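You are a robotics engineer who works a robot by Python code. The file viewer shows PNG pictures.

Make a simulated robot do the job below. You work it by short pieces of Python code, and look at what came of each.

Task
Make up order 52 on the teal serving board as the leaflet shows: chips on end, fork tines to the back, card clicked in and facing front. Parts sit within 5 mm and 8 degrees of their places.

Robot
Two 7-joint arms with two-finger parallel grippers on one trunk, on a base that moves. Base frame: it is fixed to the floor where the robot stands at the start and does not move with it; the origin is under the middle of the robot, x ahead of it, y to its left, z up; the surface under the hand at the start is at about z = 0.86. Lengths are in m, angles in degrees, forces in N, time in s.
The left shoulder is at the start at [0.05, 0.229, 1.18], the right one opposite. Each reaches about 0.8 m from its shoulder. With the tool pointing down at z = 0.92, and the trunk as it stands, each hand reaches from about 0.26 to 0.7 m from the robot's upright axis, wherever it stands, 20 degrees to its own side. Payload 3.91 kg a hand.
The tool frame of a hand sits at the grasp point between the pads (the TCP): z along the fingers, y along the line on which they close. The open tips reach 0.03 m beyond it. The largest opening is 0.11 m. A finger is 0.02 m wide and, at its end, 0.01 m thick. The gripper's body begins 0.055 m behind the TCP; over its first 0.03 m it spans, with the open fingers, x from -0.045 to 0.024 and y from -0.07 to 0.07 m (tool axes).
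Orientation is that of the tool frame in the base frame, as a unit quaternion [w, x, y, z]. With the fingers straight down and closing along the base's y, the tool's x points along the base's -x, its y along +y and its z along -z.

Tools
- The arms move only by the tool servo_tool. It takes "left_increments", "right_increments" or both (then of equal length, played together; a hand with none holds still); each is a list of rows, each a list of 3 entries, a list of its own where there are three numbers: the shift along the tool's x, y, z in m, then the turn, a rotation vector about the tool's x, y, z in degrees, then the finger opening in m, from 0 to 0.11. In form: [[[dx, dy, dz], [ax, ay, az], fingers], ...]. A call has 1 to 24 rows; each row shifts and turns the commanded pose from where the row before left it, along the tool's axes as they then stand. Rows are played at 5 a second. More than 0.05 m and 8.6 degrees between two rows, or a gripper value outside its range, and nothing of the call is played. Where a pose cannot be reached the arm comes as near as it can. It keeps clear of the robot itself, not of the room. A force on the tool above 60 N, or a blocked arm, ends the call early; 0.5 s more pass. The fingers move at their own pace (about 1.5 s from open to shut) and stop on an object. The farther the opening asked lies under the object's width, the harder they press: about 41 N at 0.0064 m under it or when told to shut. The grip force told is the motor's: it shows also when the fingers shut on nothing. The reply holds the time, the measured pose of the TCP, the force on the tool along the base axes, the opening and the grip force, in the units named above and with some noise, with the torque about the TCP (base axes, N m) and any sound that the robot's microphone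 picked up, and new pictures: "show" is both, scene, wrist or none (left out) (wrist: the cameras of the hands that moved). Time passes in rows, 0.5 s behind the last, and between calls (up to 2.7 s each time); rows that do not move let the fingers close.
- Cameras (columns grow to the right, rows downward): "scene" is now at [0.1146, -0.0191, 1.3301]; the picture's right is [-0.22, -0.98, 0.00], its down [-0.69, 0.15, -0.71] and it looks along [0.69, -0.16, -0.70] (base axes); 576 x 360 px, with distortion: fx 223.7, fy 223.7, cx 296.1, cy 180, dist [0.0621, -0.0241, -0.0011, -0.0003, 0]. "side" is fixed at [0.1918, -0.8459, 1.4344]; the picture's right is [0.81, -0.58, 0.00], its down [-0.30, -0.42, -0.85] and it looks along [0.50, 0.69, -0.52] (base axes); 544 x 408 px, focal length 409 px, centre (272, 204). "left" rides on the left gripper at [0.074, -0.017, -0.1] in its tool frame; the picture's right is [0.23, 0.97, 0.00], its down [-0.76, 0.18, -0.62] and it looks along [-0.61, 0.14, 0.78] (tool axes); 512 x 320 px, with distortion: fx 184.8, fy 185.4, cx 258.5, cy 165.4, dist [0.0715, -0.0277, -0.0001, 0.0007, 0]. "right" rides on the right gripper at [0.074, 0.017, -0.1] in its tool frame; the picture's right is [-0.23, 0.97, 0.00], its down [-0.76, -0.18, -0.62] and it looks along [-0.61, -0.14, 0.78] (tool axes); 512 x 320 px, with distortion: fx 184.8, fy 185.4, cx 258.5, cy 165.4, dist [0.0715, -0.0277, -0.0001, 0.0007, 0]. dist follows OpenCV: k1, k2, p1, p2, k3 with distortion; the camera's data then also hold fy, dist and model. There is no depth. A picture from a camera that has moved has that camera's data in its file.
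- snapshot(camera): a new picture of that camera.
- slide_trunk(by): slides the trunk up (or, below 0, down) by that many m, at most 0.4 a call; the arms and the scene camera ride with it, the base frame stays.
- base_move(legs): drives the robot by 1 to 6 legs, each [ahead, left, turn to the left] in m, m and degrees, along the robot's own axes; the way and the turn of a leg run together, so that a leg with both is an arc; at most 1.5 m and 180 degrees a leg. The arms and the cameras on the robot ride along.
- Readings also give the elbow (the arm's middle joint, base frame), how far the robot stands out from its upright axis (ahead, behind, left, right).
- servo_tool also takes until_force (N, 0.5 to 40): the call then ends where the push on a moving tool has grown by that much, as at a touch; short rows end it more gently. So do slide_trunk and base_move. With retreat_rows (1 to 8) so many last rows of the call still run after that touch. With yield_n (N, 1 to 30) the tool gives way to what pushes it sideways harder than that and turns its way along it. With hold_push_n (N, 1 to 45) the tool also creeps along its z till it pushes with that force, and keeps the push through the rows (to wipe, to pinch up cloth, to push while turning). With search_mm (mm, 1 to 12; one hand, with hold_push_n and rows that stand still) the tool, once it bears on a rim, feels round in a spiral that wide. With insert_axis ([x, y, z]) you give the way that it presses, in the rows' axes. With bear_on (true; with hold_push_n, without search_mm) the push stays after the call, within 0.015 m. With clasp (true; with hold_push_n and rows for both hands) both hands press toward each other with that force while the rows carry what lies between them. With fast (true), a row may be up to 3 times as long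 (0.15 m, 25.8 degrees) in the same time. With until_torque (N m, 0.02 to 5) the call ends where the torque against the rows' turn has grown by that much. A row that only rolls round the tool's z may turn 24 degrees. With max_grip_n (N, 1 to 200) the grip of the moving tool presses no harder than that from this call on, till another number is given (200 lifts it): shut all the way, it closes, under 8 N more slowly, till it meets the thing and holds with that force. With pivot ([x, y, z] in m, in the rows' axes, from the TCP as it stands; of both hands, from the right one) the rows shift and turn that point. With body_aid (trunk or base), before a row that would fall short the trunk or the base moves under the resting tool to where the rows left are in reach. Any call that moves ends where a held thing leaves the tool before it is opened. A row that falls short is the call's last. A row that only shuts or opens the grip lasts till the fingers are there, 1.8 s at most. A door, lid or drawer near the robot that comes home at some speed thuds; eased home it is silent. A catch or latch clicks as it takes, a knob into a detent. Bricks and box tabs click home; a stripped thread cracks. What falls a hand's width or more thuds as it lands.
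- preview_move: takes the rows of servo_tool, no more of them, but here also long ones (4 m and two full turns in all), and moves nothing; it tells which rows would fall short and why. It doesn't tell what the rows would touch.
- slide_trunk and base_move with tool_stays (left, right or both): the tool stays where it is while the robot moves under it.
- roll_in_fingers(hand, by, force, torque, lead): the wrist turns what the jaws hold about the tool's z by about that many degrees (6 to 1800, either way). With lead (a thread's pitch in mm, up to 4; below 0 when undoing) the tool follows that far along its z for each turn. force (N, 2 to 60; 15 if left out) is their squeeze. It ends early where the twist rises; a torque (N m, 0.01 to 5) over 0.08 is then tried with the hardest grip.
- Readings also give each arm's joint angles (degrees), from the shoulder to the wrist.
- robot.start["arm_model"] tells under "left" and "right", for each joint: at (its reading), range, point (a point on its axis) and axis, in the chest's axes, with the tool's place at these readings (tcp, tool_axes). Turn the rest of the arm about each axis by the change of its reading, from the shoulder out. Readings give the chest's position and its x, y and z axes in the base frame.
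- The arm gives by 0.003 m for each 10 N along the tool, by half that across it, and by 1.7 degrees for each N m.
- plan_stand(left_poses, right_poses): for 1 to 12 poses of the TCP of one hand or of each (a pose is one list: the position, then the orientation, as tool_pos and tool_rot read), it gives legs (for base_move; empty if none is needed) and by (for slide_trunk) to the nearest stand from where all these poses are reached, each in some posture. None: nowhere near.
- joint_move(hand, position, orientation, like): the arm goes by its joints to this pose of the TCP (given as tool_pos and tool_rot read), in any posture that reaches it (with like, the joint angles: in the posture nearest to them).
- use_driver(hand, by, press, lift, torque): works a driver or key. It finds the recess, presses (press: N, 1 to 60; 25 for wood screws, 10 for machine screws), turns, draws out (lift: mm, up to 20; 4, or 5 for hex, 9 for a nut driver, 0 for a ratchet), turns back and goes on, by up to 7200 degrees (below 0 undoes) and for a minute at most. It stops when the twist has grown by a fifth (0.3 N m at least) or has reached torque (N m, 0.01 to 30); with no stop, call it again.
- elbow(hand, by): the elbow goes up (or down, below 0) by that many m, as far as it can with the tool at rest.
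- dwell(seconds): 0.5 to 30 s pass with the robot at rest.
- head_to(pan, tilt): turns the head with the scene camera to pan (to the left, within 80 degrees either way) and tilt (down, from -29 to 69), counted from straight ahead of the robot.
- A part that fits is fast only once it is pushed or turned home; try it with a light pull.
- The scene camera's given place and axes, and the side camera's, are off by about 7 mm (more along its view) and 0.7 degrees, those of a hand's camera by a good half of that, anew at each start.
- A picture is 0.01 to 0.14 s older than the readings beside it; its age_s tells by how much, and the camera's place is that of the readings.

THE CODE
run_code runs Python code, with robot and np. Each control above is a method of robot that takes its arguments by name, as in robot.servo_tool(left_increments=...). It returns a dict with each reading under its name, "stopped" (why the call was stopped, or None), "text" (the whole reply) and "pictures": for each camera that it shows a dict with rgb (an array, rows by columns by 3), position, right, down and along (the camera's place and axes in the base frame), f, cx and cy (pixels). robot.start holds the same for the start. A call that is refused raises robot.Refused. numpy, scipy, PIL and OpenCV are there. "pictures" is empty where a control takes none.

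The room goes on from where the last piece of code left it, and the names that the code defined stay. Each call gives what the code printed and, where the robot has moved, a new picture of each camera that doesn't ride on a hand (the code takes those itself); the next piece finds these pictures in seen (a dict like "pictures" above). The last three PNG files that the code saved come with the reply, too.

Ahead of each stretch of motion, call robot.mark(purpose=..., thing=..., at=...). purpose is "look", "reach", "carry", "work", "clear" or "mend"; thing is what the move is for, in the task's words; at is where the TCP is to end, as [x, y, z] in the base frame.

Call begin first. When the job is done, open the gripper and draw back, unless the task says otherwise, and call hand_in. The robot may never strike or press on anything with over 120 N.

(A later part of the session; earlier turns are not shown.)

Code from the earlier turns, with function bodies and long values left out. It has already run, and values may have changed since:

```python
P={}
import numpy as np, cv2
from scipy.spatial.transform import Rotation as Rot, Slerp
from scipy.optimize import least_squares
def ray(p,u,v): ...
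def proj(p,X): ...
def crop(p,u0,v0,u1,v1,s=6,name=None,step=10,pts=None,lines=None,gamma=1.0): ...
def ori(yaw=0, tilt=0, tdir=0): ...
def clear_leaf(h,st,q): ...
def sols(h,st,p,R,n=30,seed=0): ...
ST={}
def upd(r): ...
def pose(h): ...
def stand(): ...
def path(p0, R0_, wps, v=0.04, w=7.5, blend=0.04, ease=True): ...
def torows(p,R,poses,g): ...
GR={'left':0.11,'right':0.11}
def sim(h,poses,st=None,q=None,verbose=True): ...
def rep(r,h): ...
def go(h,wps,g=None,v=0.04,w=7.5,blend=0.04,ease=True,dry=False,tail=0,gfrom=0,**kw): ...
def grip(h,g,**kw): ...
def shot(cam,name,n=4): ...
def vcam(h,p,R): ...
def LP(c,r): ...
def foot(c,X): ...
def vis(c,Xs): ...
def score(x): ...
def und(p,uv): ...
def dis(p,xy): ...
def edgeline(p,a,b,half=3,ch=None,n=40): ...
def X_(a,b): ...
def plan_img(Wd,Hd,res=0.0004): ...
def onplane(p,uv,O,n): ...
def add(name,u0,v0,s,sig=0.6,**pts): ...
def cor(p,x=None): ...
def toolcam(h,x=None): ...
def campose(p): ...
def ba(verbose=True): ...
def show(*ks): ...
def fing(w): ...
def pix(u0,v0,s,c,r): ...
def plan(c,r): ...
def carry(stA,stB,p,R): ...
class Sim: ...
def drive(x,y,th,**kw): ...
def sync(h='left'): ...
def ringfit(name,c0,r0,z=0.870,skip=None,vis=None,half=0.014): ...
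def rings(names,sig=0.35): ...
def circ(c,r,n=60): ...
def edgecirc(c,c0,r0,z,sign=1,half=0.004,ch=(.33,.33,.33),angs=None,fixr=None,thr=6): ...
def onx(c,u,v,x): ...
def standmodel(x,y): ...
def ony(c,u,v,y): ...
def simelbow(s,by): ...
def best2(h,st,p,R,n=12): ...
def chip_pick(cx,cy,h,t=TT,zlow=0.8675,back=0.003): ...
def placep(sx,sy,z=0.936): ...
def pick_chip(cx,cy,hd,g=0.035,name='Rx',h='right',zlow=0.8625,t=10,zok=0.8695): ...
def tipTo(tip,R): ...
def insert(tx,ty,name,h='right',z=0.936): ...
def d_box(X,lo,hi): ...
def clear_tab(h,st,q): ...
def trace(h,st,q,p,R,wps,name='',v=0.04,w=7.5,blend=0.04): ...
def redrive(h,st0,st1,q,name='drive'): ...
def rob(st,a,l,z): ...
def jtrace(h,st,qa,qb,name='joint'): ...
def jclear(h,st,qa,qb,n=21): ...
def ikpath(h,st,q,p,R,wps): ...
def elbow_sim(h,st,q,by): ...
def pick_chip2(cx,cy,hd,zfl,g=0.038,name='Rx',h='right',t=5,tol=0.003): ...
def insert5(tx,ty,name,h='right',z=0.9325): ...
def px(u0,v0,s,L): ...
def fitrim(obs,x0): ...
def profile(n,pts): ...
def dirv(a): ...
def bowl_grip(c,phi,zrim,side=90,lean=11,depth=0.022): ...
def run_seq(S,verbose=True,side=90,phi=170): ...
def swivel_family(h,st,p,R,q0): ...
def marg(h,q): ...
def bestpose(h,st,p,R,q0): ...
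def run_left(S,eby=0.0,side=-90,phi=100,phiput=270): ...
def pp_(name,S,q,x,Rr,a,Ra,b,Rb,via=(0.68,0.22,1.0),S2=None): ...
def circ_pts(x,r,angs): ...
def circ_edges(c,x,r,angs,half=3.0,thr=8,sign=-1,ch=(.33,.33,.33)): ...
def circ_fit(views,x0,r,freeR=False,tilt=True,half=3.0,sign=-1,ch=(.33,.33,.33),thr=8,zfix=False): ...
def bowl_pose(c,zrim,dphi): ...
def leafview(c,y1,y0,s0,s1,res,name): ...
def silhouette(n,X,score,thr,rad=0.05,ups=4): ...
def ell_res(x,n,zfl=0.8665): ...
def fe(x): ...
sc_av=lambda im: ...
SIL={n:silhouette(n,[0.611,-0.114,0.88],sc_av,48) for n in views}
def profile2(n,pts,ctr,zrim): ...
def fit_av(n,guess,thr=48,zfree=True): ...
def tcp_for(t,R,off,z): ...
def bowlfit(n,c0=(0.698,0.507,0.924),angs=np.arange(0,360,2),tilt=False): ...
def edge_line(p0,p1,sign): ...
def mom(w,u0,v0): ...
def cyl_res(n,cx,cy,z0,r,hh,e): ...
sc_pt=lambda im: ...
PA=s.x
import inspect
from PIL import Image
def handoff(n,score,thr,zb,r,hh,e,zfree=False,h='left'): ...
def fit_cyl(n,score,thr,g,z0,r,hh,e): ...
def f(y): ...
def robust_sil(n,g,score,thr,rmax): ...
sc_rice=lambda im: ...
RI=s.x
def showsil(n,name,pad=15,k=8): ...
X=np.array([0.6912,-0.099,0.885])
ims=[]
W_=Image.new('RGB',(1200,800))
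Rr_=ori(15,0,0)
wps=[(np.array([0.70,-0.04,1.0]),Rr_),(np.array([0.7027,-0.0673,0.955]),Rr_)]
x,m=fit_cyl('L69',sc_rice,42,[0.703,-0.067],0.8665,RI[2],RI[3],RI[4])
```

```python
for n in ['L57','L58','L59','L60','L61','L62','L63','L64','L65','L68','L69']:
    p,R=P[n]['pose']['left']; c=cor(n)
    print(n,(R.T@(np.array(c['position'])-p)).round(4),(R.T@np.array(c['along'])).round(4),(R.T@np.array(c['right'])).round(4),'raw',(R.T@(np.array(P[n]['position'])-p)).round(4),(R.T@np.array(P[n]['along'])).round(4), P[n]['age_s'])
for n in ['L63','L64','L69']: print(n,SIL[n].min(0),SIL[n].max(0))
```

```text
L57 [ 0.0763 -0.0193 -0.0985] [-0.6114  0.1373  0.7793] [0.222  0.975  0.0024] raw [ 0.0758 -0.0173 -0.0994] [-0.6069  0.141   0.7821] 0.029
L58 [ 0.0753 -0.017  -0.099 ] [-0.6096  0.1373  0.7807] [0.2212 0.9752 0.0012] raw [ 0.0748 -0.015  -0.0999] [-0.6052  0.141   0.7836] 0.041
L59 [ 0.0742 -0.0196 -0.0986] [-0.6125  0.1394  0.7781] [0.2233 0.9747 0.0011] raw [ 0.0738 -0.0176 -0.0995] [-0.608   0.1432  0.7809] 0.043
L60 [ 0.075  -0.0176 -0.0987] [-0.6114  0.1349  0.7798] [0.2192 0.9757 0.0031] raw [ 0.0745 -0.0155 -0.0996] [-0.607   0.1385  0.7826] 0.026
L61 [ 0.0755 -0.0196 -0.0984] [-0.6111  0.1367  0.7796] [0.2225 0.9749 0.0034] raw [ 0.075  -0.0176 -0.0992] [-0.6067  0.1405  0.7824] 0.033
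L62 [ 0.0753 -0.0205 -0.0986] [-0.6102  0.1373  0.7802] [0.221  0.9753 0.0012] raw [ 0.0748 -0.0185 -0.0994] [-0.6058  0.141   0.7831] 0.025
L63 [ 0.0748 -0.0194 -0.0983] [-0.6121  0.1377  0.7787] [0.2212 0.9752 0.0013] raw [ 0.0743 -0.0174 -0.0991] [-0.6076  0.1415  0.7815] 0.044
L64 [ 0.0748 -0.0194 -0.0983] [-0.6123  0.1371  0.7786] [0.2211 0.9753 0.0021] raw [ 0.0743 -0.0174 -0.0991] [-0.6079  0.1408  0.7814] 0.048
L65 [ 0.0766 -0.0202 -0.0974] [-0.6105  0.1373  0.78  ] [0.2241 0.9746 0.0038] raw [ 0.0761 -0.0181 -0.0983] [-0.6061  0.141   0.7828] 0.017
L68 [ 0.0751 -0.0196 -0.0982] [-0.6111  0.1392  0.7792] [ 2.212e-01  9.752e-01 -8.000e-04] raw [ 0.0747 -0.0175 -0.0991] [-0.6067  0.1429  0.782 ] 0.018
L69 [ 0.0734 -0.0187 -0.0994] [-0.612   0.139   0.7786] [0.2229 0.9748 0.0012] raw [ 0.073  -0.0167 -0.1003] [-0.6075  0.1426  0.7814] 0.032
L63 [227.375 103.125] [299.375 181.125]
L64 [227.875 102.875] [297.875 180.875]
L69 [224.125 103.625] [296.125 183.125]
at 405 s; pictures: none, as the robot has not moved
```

```python
ns_=['L57','L58','L59','L60','L61','L62','L63','L64','L65','L68','L69']
TC={k:np.mean([P[n]['pose']['left'][1].T@(np.array(cor(n)[k])-(P[n]['pose']['left'][0] if k=='position' else 0)) for n in ns_],0) for k in ['position','right','down','along']}
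print(TC)
def hcam(n):
    p,R=P[n]['pose']['left']; c=dict(cor(n))
    for k in ['right','down','along']: c[k]=R@TC[k]/np.linalg.norm(TC[k])
    c['position']=p+R@TC['position']; return c
def cyl_resc(c,sil,cx,cy,z0,r,hh,e):
    out=[]
    for u,v in sil:
        o,d=ray(c,u,v); t0=(z0+hh/2-o[2])/d[2]; X=o+(t0+np.linspace(-0.05,0.05,201))[:,None]*d
        a=np.hypot(X[:,0]-cx,X[:,1]-cy)-(r-e); b=X[:,2]-(z0+hh-e)
        sd=np.hypot(np.maximum(a,0),np.maximum(b,0))+np.minimum(np.maximum(a,b),0)-e
        sd=np.maximum(sd,z0-X[:,2]); out.append(sd.min())
    return np.array(out)
def handoff(n,score,thr,zb,r,hh,e,zfree=False):
    p,R=P[n]['pose']['left']; c=hcam(n)
    g0=p+R@np.array([0,0,zb-hh/2])
    SIL[n]=silhouette(n,g0,score,thr)
    z0=(p+R@np.array([0,0,zb]))[2]
    s=least_squares(lambda y:np.r_[cyl_resc(c,SIL[n],y[0],y[1],y[2],r,hh,e),(y[2]-z0)*(0.3 if zfree else 100)],[g0[0],g0[1],z0],loss='cauchy',f_scale=0.0005,x_scale=0.01)
    return (R.T@(s.x-p)).round(4),np.median(np.abs(s.fun)).round(5)
for n,zb in [('L63',0.036),('L64',0.036),('L65',0.036),('L69',0.0326)]:
    print(n,handoff(n,sc_rice,42,zb,RI[2],RI[3],RI[4]),handoff(n,sc_rice,42,zb,RI[2],RI[3],RI[4],True))
r=grip('left',0.0,max_grip_n=14)
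shot('left','L70',2)
print(handoff('L70',sc_rice,42,0.0326,RI[2],RI[3],RI[4]))
```

```text
{'position': array([ 0.07509719, -0.01917848, -0.09850037]), 'right': array([0.22178206, 0.97509286, 0.00181858]), 'down': array([-0.75969458,  0.17395836, -0.62657734]), 'along': array([-0.61128863,  0.13758239,  0.77935514])}
L63 (array([0.0007, 0.0011, 0.036 ]), np.float64(0.00026)) (array([0.0001, 0.0012, 0.0374]), np.float64(0.00027))
L64 (array([ 0.0006, -0.0003,  0.036 ]), np.float64(0.00051)) (array([-0.0013,  0.0007,  0.0419]), np.float64(0.0007))
L65 (array([ 0.0012, -0.0003,  0.036 ]), np.float64(0.00073)) (array([ 0.001 , -0.0002,  0.0365]), np.float64(0.00064))
L69 (array([ 0.0009, -0.0014,  0.0326]), np.float64(0.00051)) (array([-0.0003, -0.0011,  0.0355]), np.float64(0.00033))
t 406.8 left pos [ 0.7022 -0.066   0.8988] z [ 0.004 -0.003 -1.   ] y [-0.26   0.966 -0.004] F [-0.5, -0.8, -0.4] T [0.0, 0.01, 0.0] w 0.0525 gf 11.6
   q [64.0, 48.6, -83.7, 73.6, -103.1, 72.2, -94.4] elb [0.5856, 0.1984, 1.185] leaf 0.038 stand [  0.097   0.05  -44.38    1.278] stop None ["left joints allow a turn about the tool's z of: [70.0, -270.0]", 'stops so far: 1, the hardest at 78 N']
(array([ 0.0008, -0.0005,  0.0326]), np.float64(0.00099))
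at 407 s; pictures: scene, side
```

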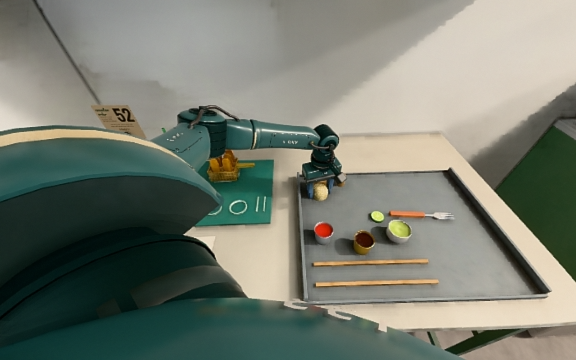

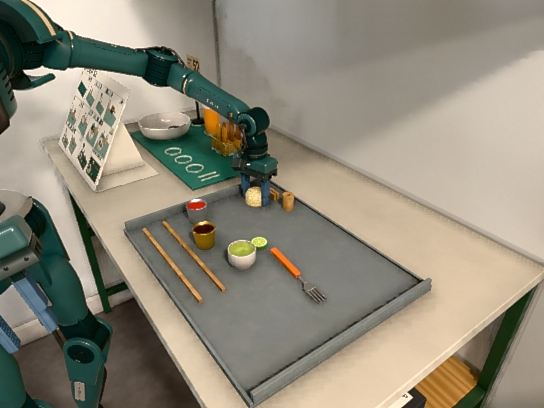

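```python
def shift_between(a,b,box=(240,112,286,165)):
    u0,v0,u1,v1=box
    A=cv2.cvtColor(P[a]['rgb'],cv2.COLOR_RGB2GRAY).astype(np.float32); Bq=cv2.cvtColor(P[b]['rgb'],cv2.COLOR_RGB2GRAY).astype(np.float32)
    hp=lambda I:I-cv2.GaussianBlur(I,(0,0),2.5)
    A=cv2.resize(hp(A),None,fx=4,fy=4,interpolation=cv2.INTER_CUBIC); Bq=cv2.resize(hp(Bq),None,fx=4,fy=4,interpolation=cv2.INTER_CUBIC)
    T=A[v0*4:v1*4,u0*4:u1*4]; S_=Bq[(v0-10)*4:(v1+10)*4,(u0-10)*4:(u1+10)*4]
    m=cv2.matchTemplate(S_,T,cv2.TM_CCOEFF_NORMED); _,mx,_,loc=cv2.minMaxLoc(m)
    return (loc[0]/4-10,loc[1]/4-10,round(mx,2))
print('first try',shift_between('L64','L65'))
robot.mark(purpose='carry',thing='rice ball',at=[0.714,0.540,0.918])
sync('left')
p=np.array(ST['left_tool_pos'])
r=go('left',[(p+np.array([0,0,0.035]),Rr_)],v=0.015)
shot('left','L71',2)
print(shift_between('L70','L71'))
shot('left','L72',3)
print(shift_between('L71','L72'))
Image.fromarray(P['L72']['rgb']).resize((1024,640)).save('a.png')
```

```text
first try (0.0, 0.0, 0.98)
t 407.9 left pos [ 0.7042 -0.0654  0.9356] z [-0.005 -0.005 -1.   ] y [-0.262  0.965 -0.003] F [0.7, 0.6, -1.3] T [0.01, -0.01, 0.01] w 0.0525 gf 11.4
   q [67.1, 50.8, -82.5, 76.9, -101.6, 76.7, -94.0] elb [0.5917, 0.2055, 1.1971] leaf 0.045 stand [  0.097   0.05  -44.38    1.278] stop None ["left joints allow a turn about the tool's z of: [70.0, -270.0]", 'stops so far: 1, the hardest at 78 N']
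   miss mm [ 1.  -0.1  1.3] deg 0.45
(0.0, 0.0, 0.96)
(0.0, 0.0, 1.0)
at 408 s; pictures: scene, side, a.png
```

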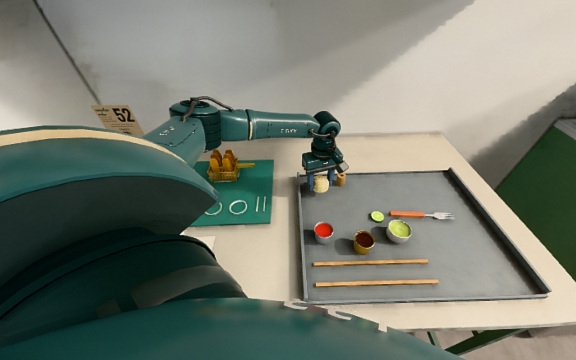

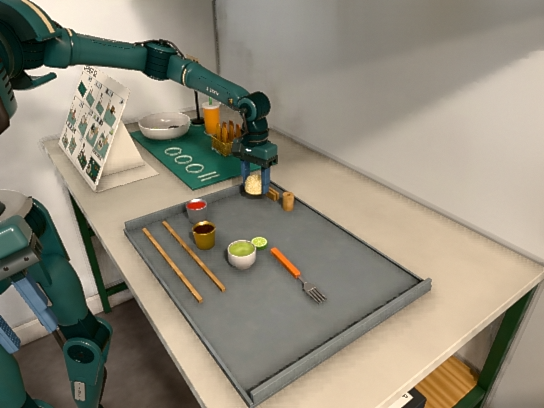

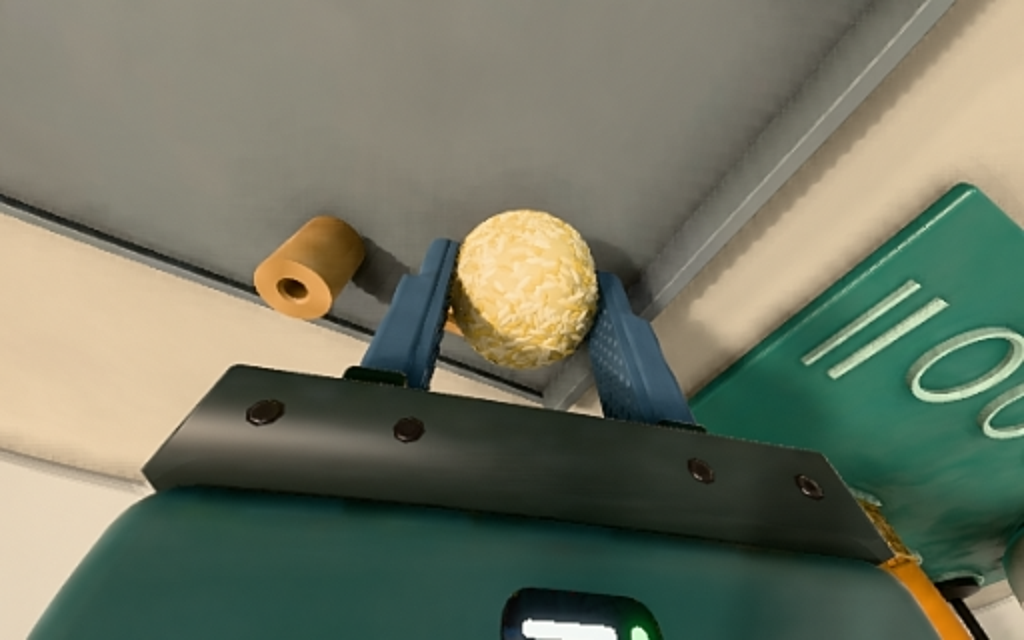

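```python
sync('left')
Rr2=ori(61,0,0)
tgt=np.array([0.6985+0.0162,0.508+0.0318,0.972])
wps=[(np.array([0.703,0.0,0.975]),None),(np.array([0.70,0.25,0.99]),None),(np.array([0.71,0.48,0.985]),Rr2),(tgt,Rr2)]
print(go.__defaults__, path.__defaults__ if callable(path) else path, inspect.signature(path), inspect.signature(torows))
go('left',wps,v=0.03,dry=True)
_calls=[]
class Fake:
    pass
```

```text
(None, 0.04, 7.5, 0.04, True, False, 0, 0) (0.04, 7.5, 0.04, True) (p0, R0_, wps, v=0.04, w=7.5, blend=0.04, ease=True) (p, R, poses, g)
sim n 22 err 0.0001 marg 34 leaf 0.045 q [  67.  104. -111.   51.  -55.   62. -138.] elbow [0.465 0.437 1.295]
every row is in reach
at 408 s; pictures: scene, side
```

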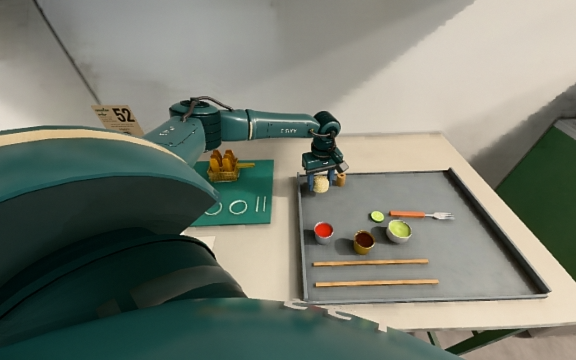

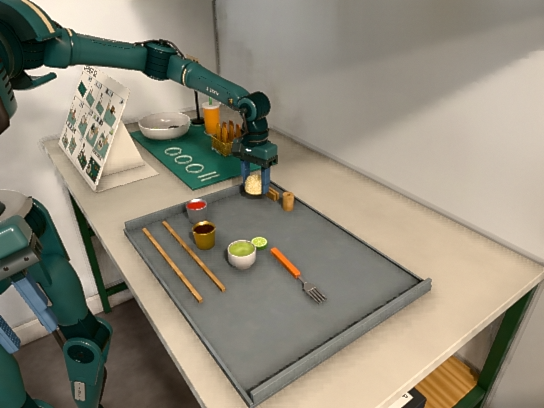

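```python
p0,R0_=pose('left')
ps=path(p0,R0_,wps,v=0.03)
pp=np.array([p0]+[a[0] for a in ps]); print(np.linalg.norm(np.diff(pp,axis=0),axis=1).round(4))
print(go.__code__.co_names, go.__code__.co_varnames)
_path0=path if not hasattr(path,'soft') else _path0
SOFT={'on':False,'ramp':5}
def path(p0,R0_,wps,v=0.04,w=7.5,blend=0.04,ease=True):
    if not SOFT['on'] or not ease: return _path0(p0,R0_,wps,v=v,w=w,blend=blend,ease=ease)
    K=20
    d=[(p0,R0_)]+list(_path0(p0,R0_,wps,v=v/K,w=w/K,blend=blend,ease=False))
    Ltot=(len(d)-1)/K   # rows at full speed
    rm=SOFT['ramp']; N=int(np.ceil(Ltot+rm))
    if Ltot<rm: N=max(3,int(np.ceil(2*np.sqrt(Ltot*rm)))); rm=N/2
    tt=np.linspace(0,N,N*50+1); vel=np.minimum(1,np.minimum(tt,N-tt)/rm); vel=0.5*vel+0.5*(0.5-0.5*np.cos(np.pi*vel))
    s_=np.r_[0,np.cumsum((vel[1:]+vel[:-1])/2)]; s_=s_/s_[-1]*(len(d)-1)
    PP=np.array([a[0] for a in d]); sl=Slerp(np.arange(len(d)),Rot.from_matrix(np.array([a[1] for a in d])))
    out=[]
    for k in range(1,N+1):
        u=min(s_[k*50],len(d)-1); out.append((np.array([np.interp(u,np.arange(len(d)),PP[:,j]) for j in range(3)]),sl(u).as_matrix()))
    return out
path.soft=True
SOFT['on']=True
ps=path(p0,R0_,wps,v=0.036)
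pp=np.array([p0]+[a[0] for a in ps]); print(len(ps),np.linalg.norm(np.diff(pp,axis=0),axis=1).round(4),pp[-1])
go('left',wps,v=0.036,dry=True)
```

```text
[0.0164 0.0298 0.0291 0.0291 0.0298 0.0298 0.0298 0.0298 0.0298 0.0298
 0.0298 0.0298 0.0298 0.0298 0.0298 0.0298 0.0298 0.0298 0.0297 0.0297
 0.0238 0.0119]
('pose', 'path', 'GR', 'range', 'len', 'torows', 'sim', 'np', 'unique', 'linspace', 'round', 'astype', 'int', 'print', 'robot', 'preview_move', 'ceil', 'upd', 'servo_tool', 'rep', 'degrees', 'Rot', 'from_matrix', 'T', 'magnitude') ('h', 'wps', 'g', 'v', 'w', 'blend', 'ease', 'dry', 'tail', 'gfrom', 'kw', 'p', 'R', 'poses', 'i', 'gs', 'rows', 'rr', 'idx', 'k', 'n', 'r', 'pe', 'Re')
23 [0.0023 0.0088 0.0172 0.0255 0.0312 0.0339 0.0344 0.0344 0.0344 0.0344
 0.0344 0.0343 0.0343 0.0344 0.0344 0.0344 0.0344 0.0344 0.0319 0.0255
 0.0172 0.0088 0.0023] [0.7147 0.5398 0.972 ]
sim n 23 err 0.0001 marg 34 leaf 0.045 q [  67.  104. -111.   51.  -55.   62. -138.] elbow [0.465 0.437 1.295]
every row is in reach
at 408 s; pictures: scene, side
```

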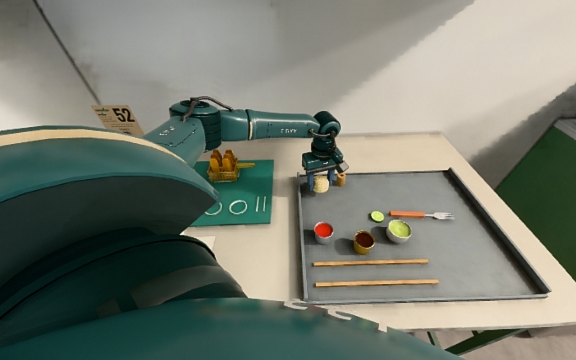

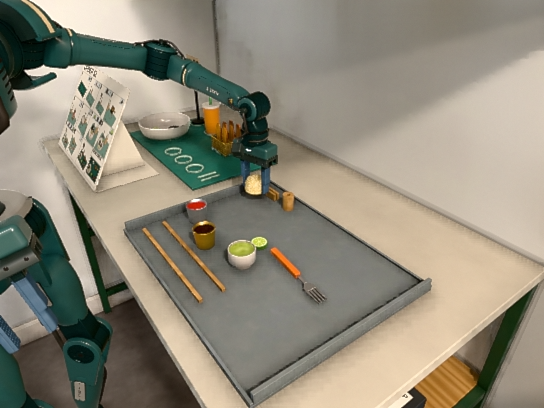

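```python
sync('left')
r=go('left',wps,v=0.036)
shot('left','L73',4)
print(shift_between('L72','L73'))
Image.fromarray(P['L73']['rgb']).resize((1024,640)).save('a.png')
def bowlfit_h(n,c0=(0.698,0.507,0.924)):
    xB,k,m=circ_fit([(hcam(n),np.arange(0,360,2))],np.array([*c0,0,0]),0.0895,half=3.5,sign=0,thr=4,tilt=False); print('bowl(h)',xB[:3].round(4),k,round(m,2)); return xB
xB=bowlfit('L73'); xBh=bowlfit_h('L73')
```

```text
t 412.9 left pos [0.7162 0.5397 0.97  ] z [-0.003  0.001 -1.   ] y [-0.874  0.486  0.003] F [0.4, -0.6, -0.6] T [-0.02, 0.01, -0.01] w 0.0525 gf 12.2
   q [66.8, 104.2, -111.0, 51.1, -55.1, 61.8, -137.9] elb [0.4645, 0.4388, 1.2925] leaf 0.079 stand [  0.097   0.05  -44.38    1.277] stop None ["left joints allow a turn about the tool's z of: [30.0, -320.0]", 'stops so far: 1, the hardest at 78 N']
   miss mm [ 1.5 -0.1 -2. ] deg 0.18
(0.25, 0.0, 0.69)
bowl [0.6978 0.5088 0.924 ] [-0. -0.] [96] 0.22
bowl(h) [0.6978 0.5078 0.9234] [99] 0.21
at 413 s; pictures: scene, side, a.png
```

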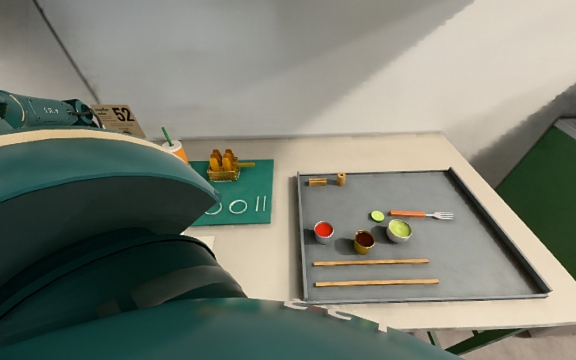

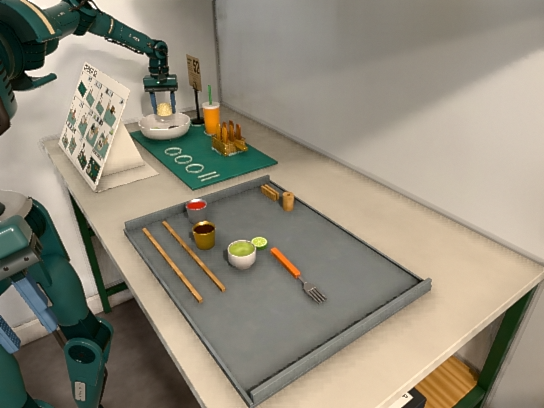

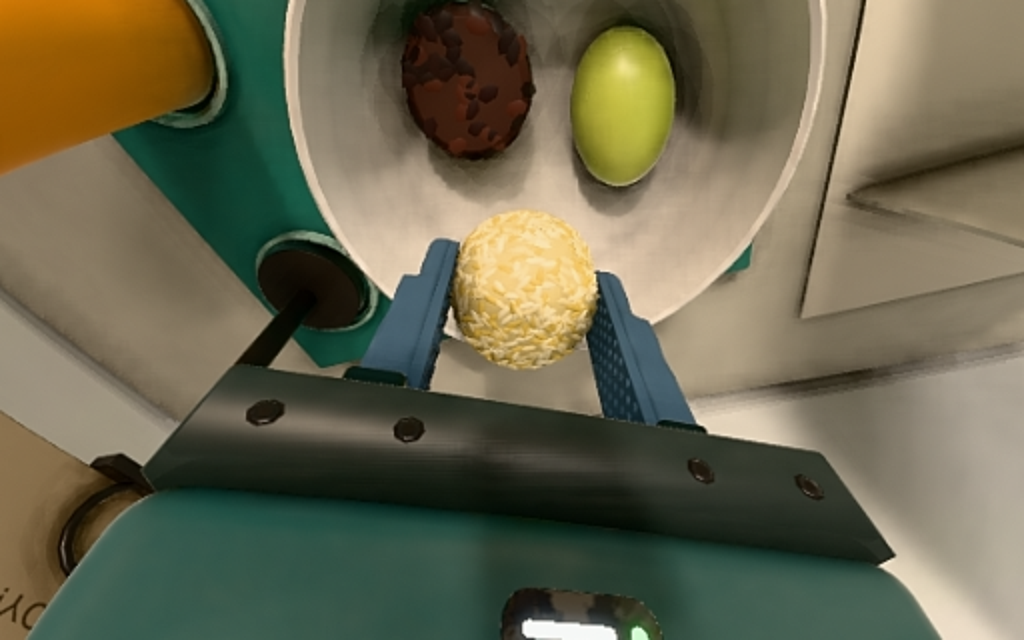

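```python
offR=np.array([0.0008,-0.0005,0])
tR=xBh[:2]+np.array([0.0162,0.0318]); pT=tcp_for([*tR,0],Rr2,offR,0.926); print(pT)
sync('left'); SOFT['ramp']=3
r=go('left',[(pT,Rr2)],v=0.02)
shot('left','L74',3)
xBh=bowlfit_h('L74'); p,R=P['L74']['pose']['left']; print('rice rel',(p+R@(offR+[0,0,0.03]))[:2]-xBh[:2])
Image.fromarray(P['L74']['rgb']).resize((1024,640)).save('a.png')
```

```text
[0.71393468 0.54058057 0.926     ]
t 414.4 left pos [0.711  0.5407 0.9271] z [-0.001  0.002 -1.   ] y [-0.873  0.487  0.002] F [0.0, -1.4, -1.1] T [-0.05, 0.02, 0.0] w 0.0525 gf 11.3
   q [69.0, 99.0, -125.3, 47.4, -42.9, 55.1, -143.1] elb [0.4821, 0.4211, 1.2803] leaf 0.062 stand [  0.097   0.051 -44.38    1.277] stop None ["left joints allow a turn about the tool's z of: [30.0, -320.0]", 'stops so far: 1, the hardest at 78 N']
   miss mm [-2.9  0.1  1.1] deg 0.21
bowl(h) [0.6978 0.5081 0.9234] [80] 0.16
rice rel [0.01319661 0.03170071]
at 414 s; pictures: scene, side, a.png
```

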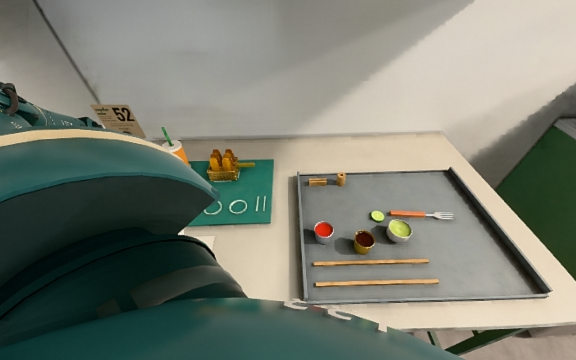

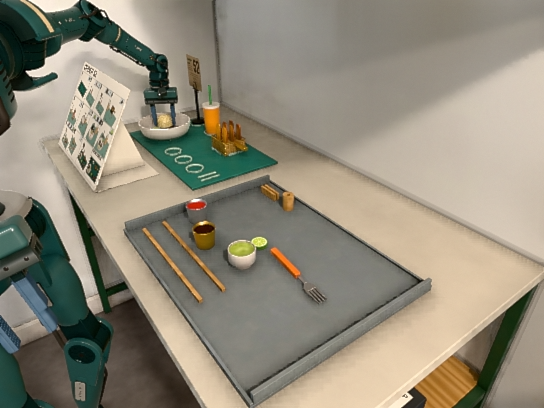

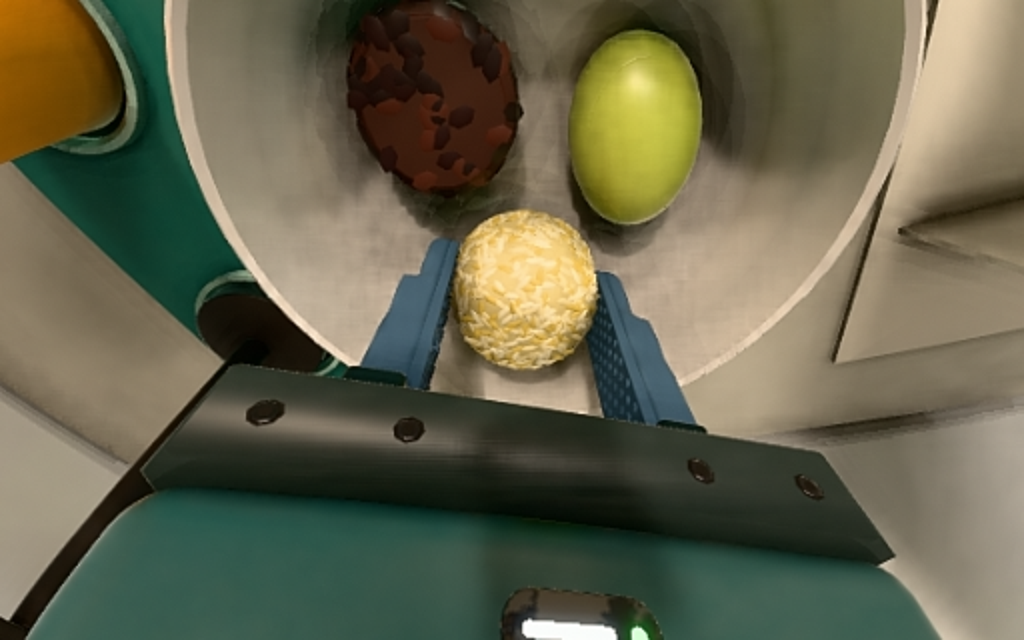

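```python
sync('left')
p=np.array(ST['left_tool_pos'])
r=go('left',[(p+np.array([0.0024,0,-0.005]),Rr2),(p+np.array([0.0024,0,-0.015]),Rr2)],v=0.0025,ease=False,blend=0.002,until_force=2.0)
shot('left','L75',3)
xBh=bowlfit_h('L75'); p,R=P['L75']['pose']['left']; print('rice rel',(p+R@(offR+[0,0,0.03]))[:2]-xBh[:2], shift_between('L74','L75'))
Image.fromarray(P['L75']['rgb']).resize((1024,640)).save('a.png')
```

```text
t 416.6 left pos [0.7144 0.5424 0.9148] z [ 0.002 -0.003 -1.   ] y [-0.876  0.482 -0.003] F [-0.1, 0.5, 0.2] T [-0.03, -0.01, 0.03] w 0.0525 gf 11.6
   q [67.8, 94.3, -133.3, 42.6, -30.8, 53.7, -148.1] elb [0.4993, 0.4094, 1.2705] leaf 0.060 stand [  0.097   0.051 -44.38    1.279] stop stopped in row 7 (left hand): the force on the tool changed by as much as was asked; the commanded pose now lies on the row's line, as far along as the tool got ["left joints allow a turn about the tool's z of: [20.0, -320.0]", 'stops so far: 1, the hardest at 78 N', "stopped in row 7 (left hand): the force on the tool changed by as much as was asked; the commanded pose now lies on the row's line, as far along as the tool got"]
   miss mm [1.2 3.4 1.9] deg 0.29
bowl(h) [0.6983 0.5097 0.9232] [83] 0.2
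rice rel [0.01622019 0.03163978] (0.0, -0.25, 0.86)
at 417 s; pictures: scene, side, a.png
```

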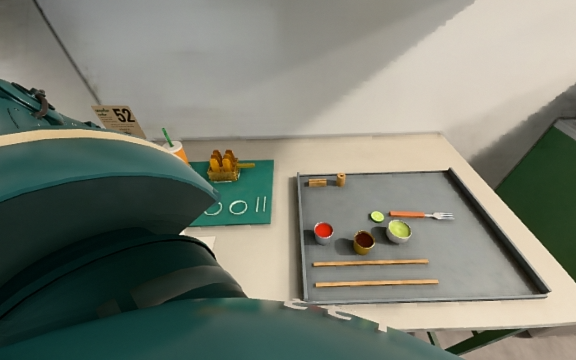

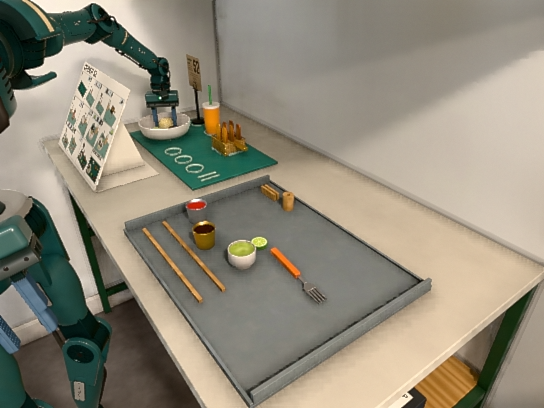

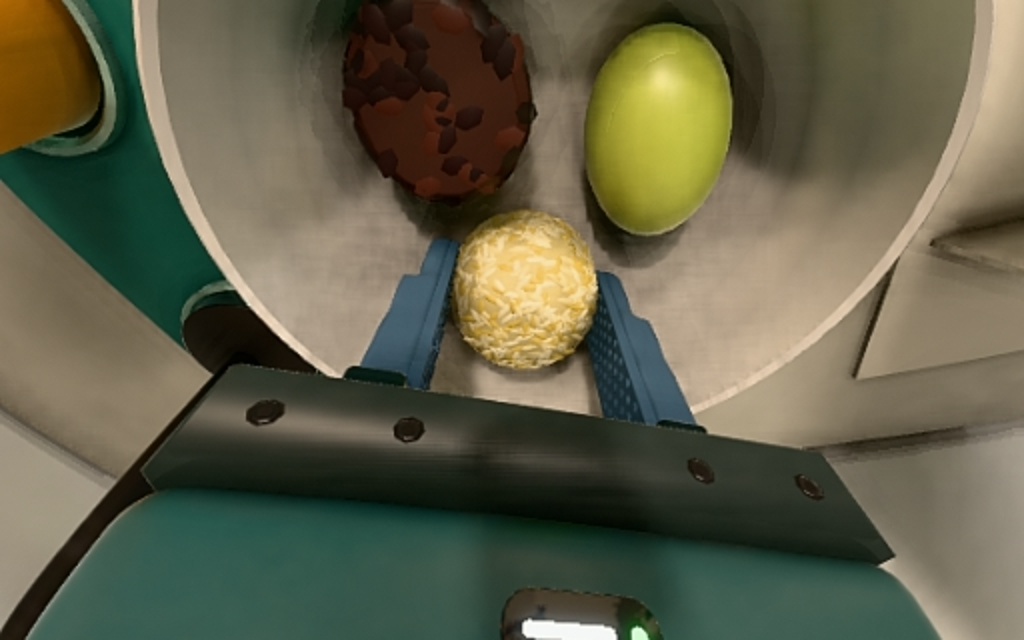

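```python
robot.mark(purpose='clear',thing='rice ball',at=[0.714,0.541,0.99])
grip('left',0.0615)
sync('left'); SOFT['ramp']=2
p=np.array(ST['left_tool_pos'])
r=go('left',[(p+np.array([0,0,0.075]),Rr2)],v=0.03)
shot('left','L76',4)
xB2=bowlfit('L76')
Image.fromarray(P['L76']['rgb']).resize((1024,640)).save('a.png')
sc_rice2=lambda im:(im[...,0]-im[...,2])/(im[...,0]+15)*((im[...,1]/(im[...,0]+1))>0.72)*(im[...,0]>110)
x,m=fit_cyl('L76',sc_rice2,0.33,[0.714,0.540],0.8835,RI[2],RI[3],RI[4]); print('rice',(x-xB2[:2]).round(4),m); showsil('L76','b.png')
x,m=fit_cyl('L76',sc_pt,0.2,[0.721,0.478],0.8835,PA[2],PA[3],PA[4]); print('patty',(x-xB2[:2]).round(4),m)
x,m=fit_av('L76',np.array([0.663,0.505,0.8875,90.0])); print('avo',(x[:2]-xB2[:2]).round(4),x[2:],m)
```

```text
t 417.1 left pos [0.7144 0.5422 0.9147] z [ 0.001 -0.006 -1.   ] y [-0.876  0.482 -0.004] F [0.5, 1.2, 0.3] T [-0.01, 0.01, 0.03] w 0.0617 gf 0.0
   q [67.9, 94.4, -133.3, 42.6, -30.9, 53.7, -148.1] elb [0.4993, 0.4094, 1.2705] leaf 0.060 stand [  0.097   0.051 -44.38    1.279] stop None ["left joints allow a turn about the tool's z of: [20.0, -320.0]", 'stops so far: 1, the hardest at 78 N']
t 418.6 left pos [0.7151 0.5394 0.9883] z [-0.001 -0.003 -1.   ] y [-0.873  0.488 -0.001] F [-0.5, -0.7, -0.3] T [0.01, 0.01, -0.03] w 0.0617 gf 0.0
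   q [63.8, 105.8, -106.1, 52.6, -56.3, 63.4, -137.4] elb [0.4626, 0.44, 1.3047] leaf 0.089 stand [  0.097   0.051 -44.38    1.279] stop None ["left joints allow a turn about the tool's z of: [30.0, -320.0]", 'stops so far: 1, the hardest at 78 N']
   miss mm [ 1.  -1.4 -0.8] deg 0.28
bowl [0.6973 0.5076 0.9242] [-0.  0.] [108] 0.1
rice [0.0161 0.0319] 0.00041472529237972754
patty [ 0.0227 -0.0302] 0.00043012354403730753
avo [-0.0363 -0.0024] [ 0.88029918 89.60052997] 0.00017036773121269344
at 419 s; pictures: scene, side, a.png, b.png
```

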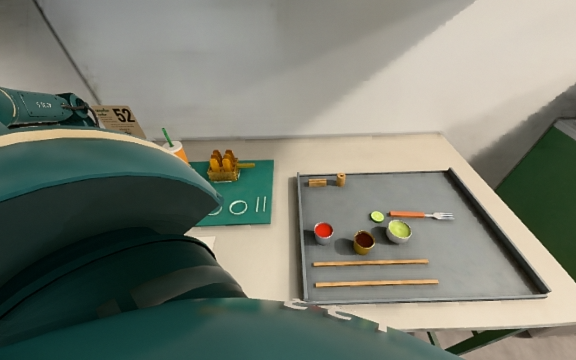

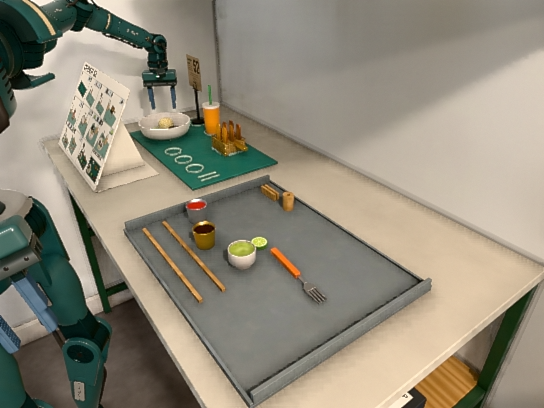

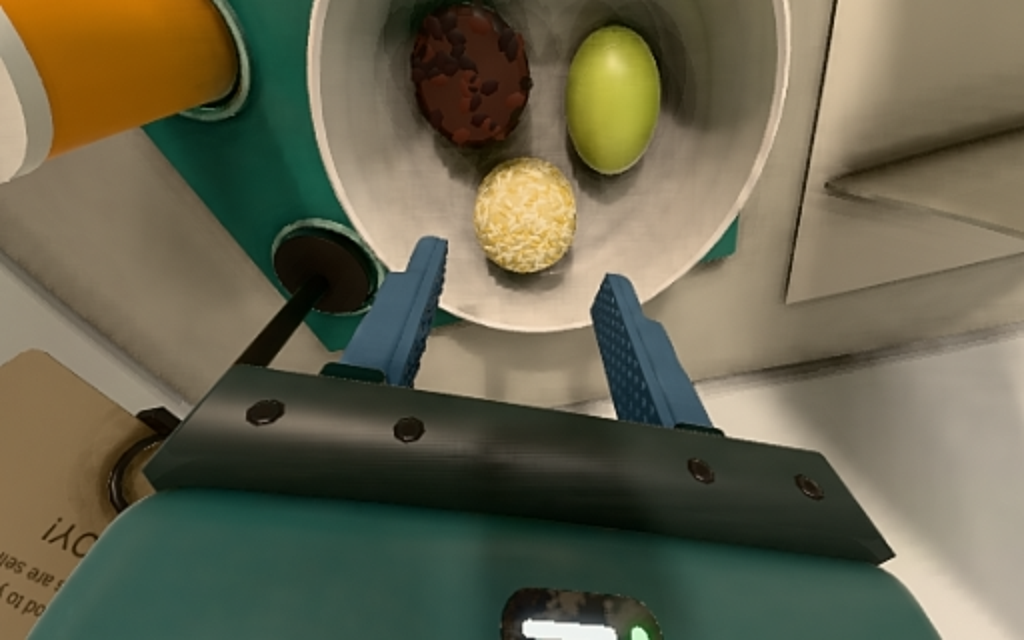

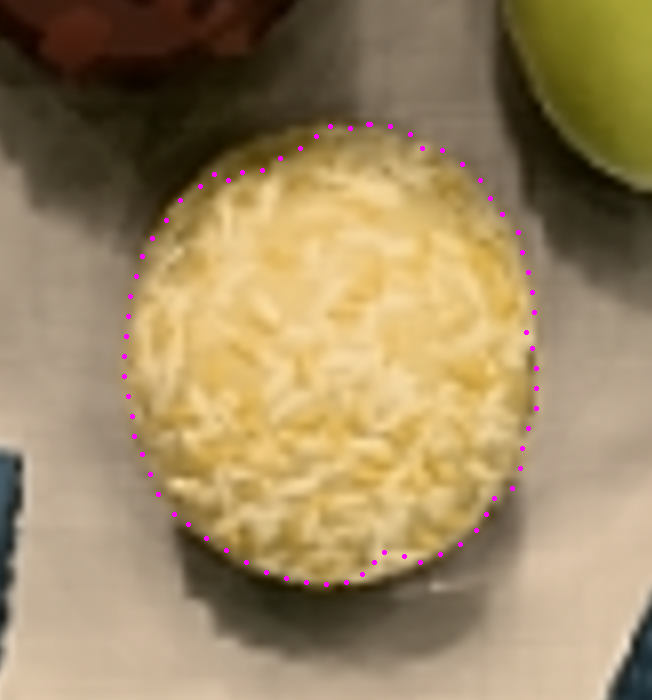

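```python
sync('left'); SOFT['ramp']=2
Rl=ori(60,0,0)
wps=[(np.array([0.705,0.42,1.01]),None),(np.array([0.69,0.05,1.02]),None),(np.array([0.615,-0.20,1.0]),Rl),(np.array([0.6018,-0.2295,0.945]),Rl)]
go('left',wps,g=0.05,v=0.046,dry=True)
go('left',wps+[(np.array([0.6018,-0.2295,0.898]),Rl)],g=0.05,v=0.046,dry=True)
crop(P['L50'],335,0,420,60,10,'a.png')
crop(P['L49'],335,0,512,100,6,'b.png')
```

```text
sim n 20 err 0.0002 marg 22 leaf 0.037 q [  65.   23.  -73.   66. -114.   87.  -35.] elbow [0.557 0.067 1.161]
every row is in reach
sim n 21 err 0.0002 marg 22 leaf 0.037 q [  62.   21.  -74.   60. -116.   81.  -37.] elbow [0.546 0.061 1.143]
every row is in reach
at 419 s; pictures: scene, side, a.png, b.png
```

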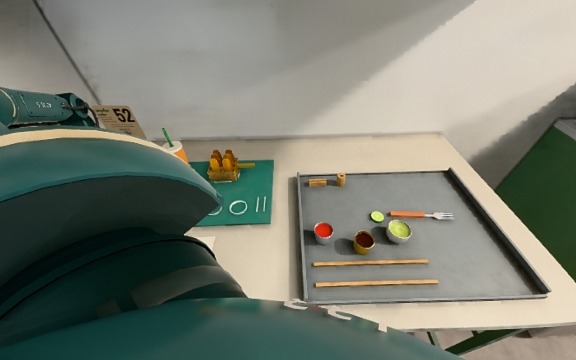

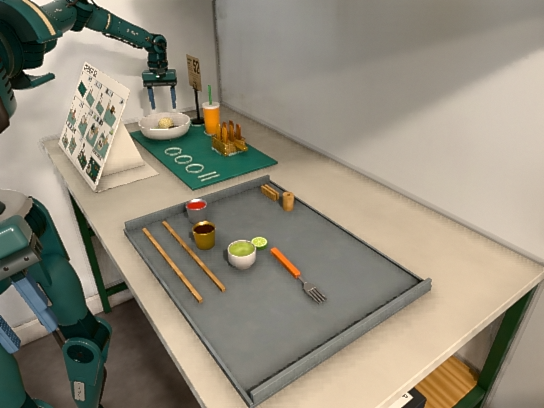

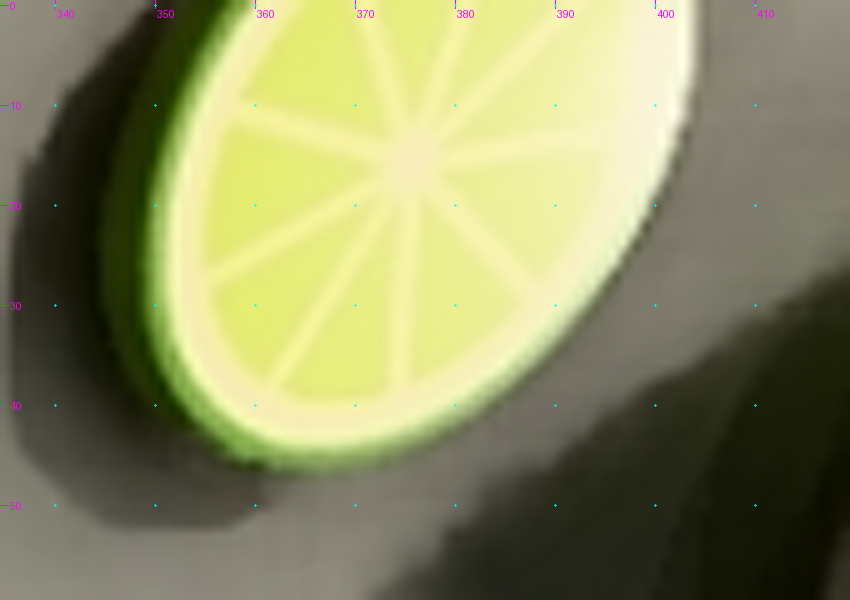

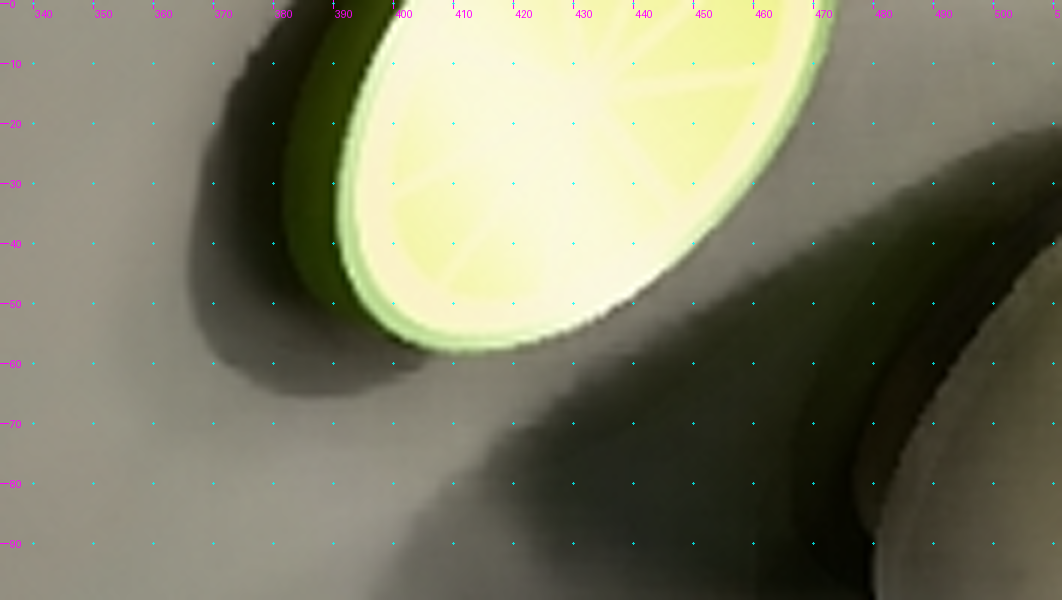

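```python
robot.mark(purpose='reach',thing='lime slice',at=[0.602,-0.2295,0.898])
sync('left')
wps=[(np.array([0.705,0.42,1.02]),None),(np.array([0.69,0.05,1.04]),None),(np.array([0.615,-0.20,1.0]),Rl),(np.array([0.6018,-0.2295,0.942]),Rl)]
go('left',wps,g=0.05,v=0.046,dry=True)
r=go('left',wps,g=0.05,v=0.046,max_grip_n=10)
shot('left','L77',4)
Image.fromarray(P['L77']['rgb']).resize((1024,640)).save('a.png')
```

```text
sim n 20 err 0.0002 marg 20 leaf 0.036 q [  64.   23.  -71.   66. -115.   87.  -36.] elbow [0.555 0.067 1.155]
every row is in reach
t 423.1 left pos [ 0.6024 -0.2299  0.9411] z [-0.007  0.005 -1.   ] y [-0.866  0.5    0.009] F [-0.4, -0.3, -0.4] T [0.02, 0.03, 0.0] w 0.0502 gf 0.0
   q [64.3, 22.6, -72.0, 65.5, -114.1, 87.1, -35.9] elb [0.5526, 0.0671, 1.1571] leaf 0.105 stand [  0.097   0.051 -44.38    1.276] stop None ["left joints allow a turn about the tool's z of: [140.0, -230.0]", 'stops so far: 1, the hardest at 78 N']
   miss mm [ 0.6 -0.4 -0.9] deg 0.51
at 423 s; pictures: scene, side, a.png
```

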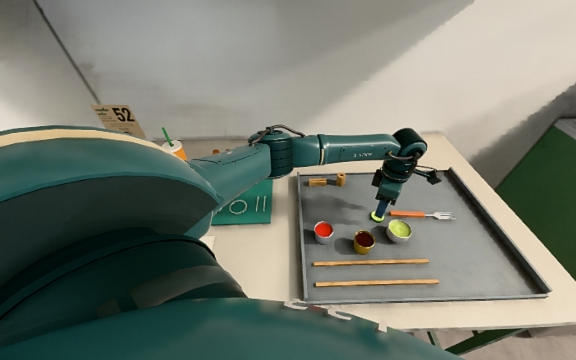

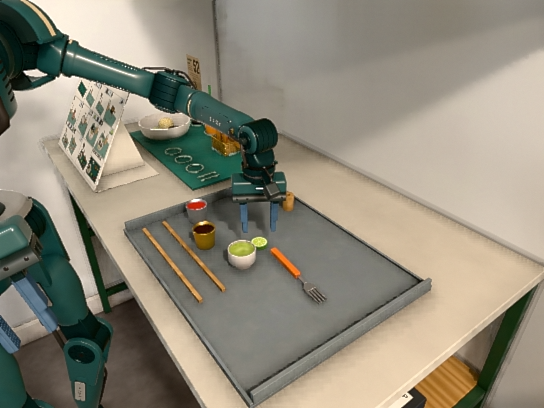

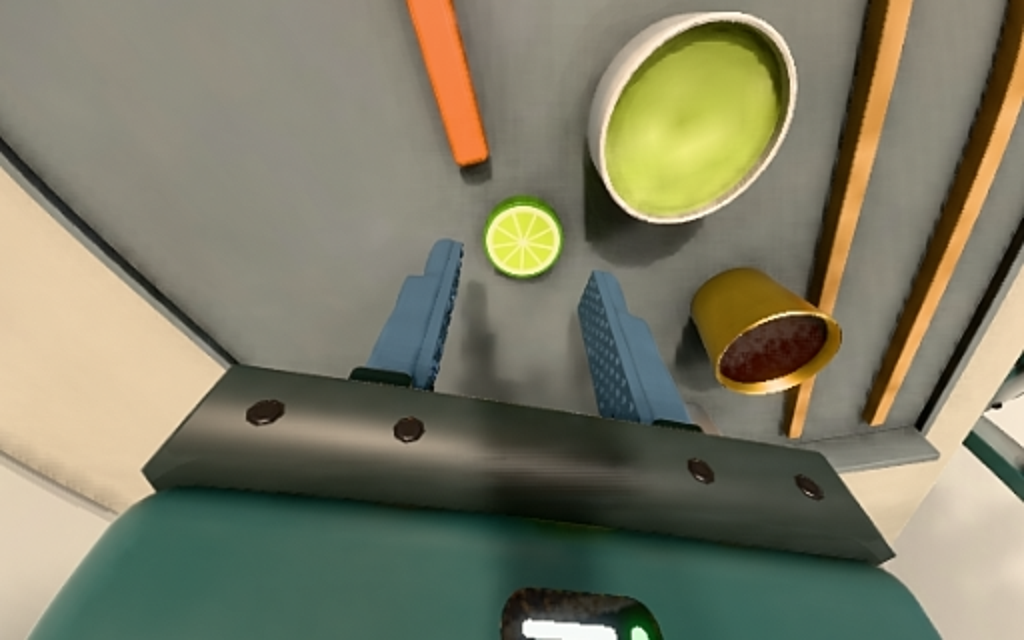

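```python
sc_lime=lambda im:(im[...,1]-im[...,2])/(im[...,1]+15)+((im[...,0]>200)&(im[...,1]>210))*1.0
SIL['L77']=silhouette('L77',np.array([0.602,-0.2295,0.875]),sc_lime,0.35)
showsil('L77','a.png',k=12)
for c,nm in [(cor('L77'),'cor'),(hcam('L77'),'h')]:
    s=least_squares(lambda y:cyl_resc(c,SIL['L77'],y[0],y[1],0.8665,y[2],y[3],0.0003),[0.602,-0.2295,0.018,0.008],loss='cauchy',f_scale=0.0005,x_scale=0.01)
    print(nm,s.x.round(4),np.median(np.abs(s.fun)))
LI=s.x
crop(P['L77'],235,90,290,145,14,'b.png')
```

```text
cor [ 0.6022 -0.2279  0.0195  0.0094] 0.00012101228952618101
h [ 0.6019 -0.229   0.0194  0.0096] 0.00011413587988587818
at 423 s; pictures: a.png, b.png
```

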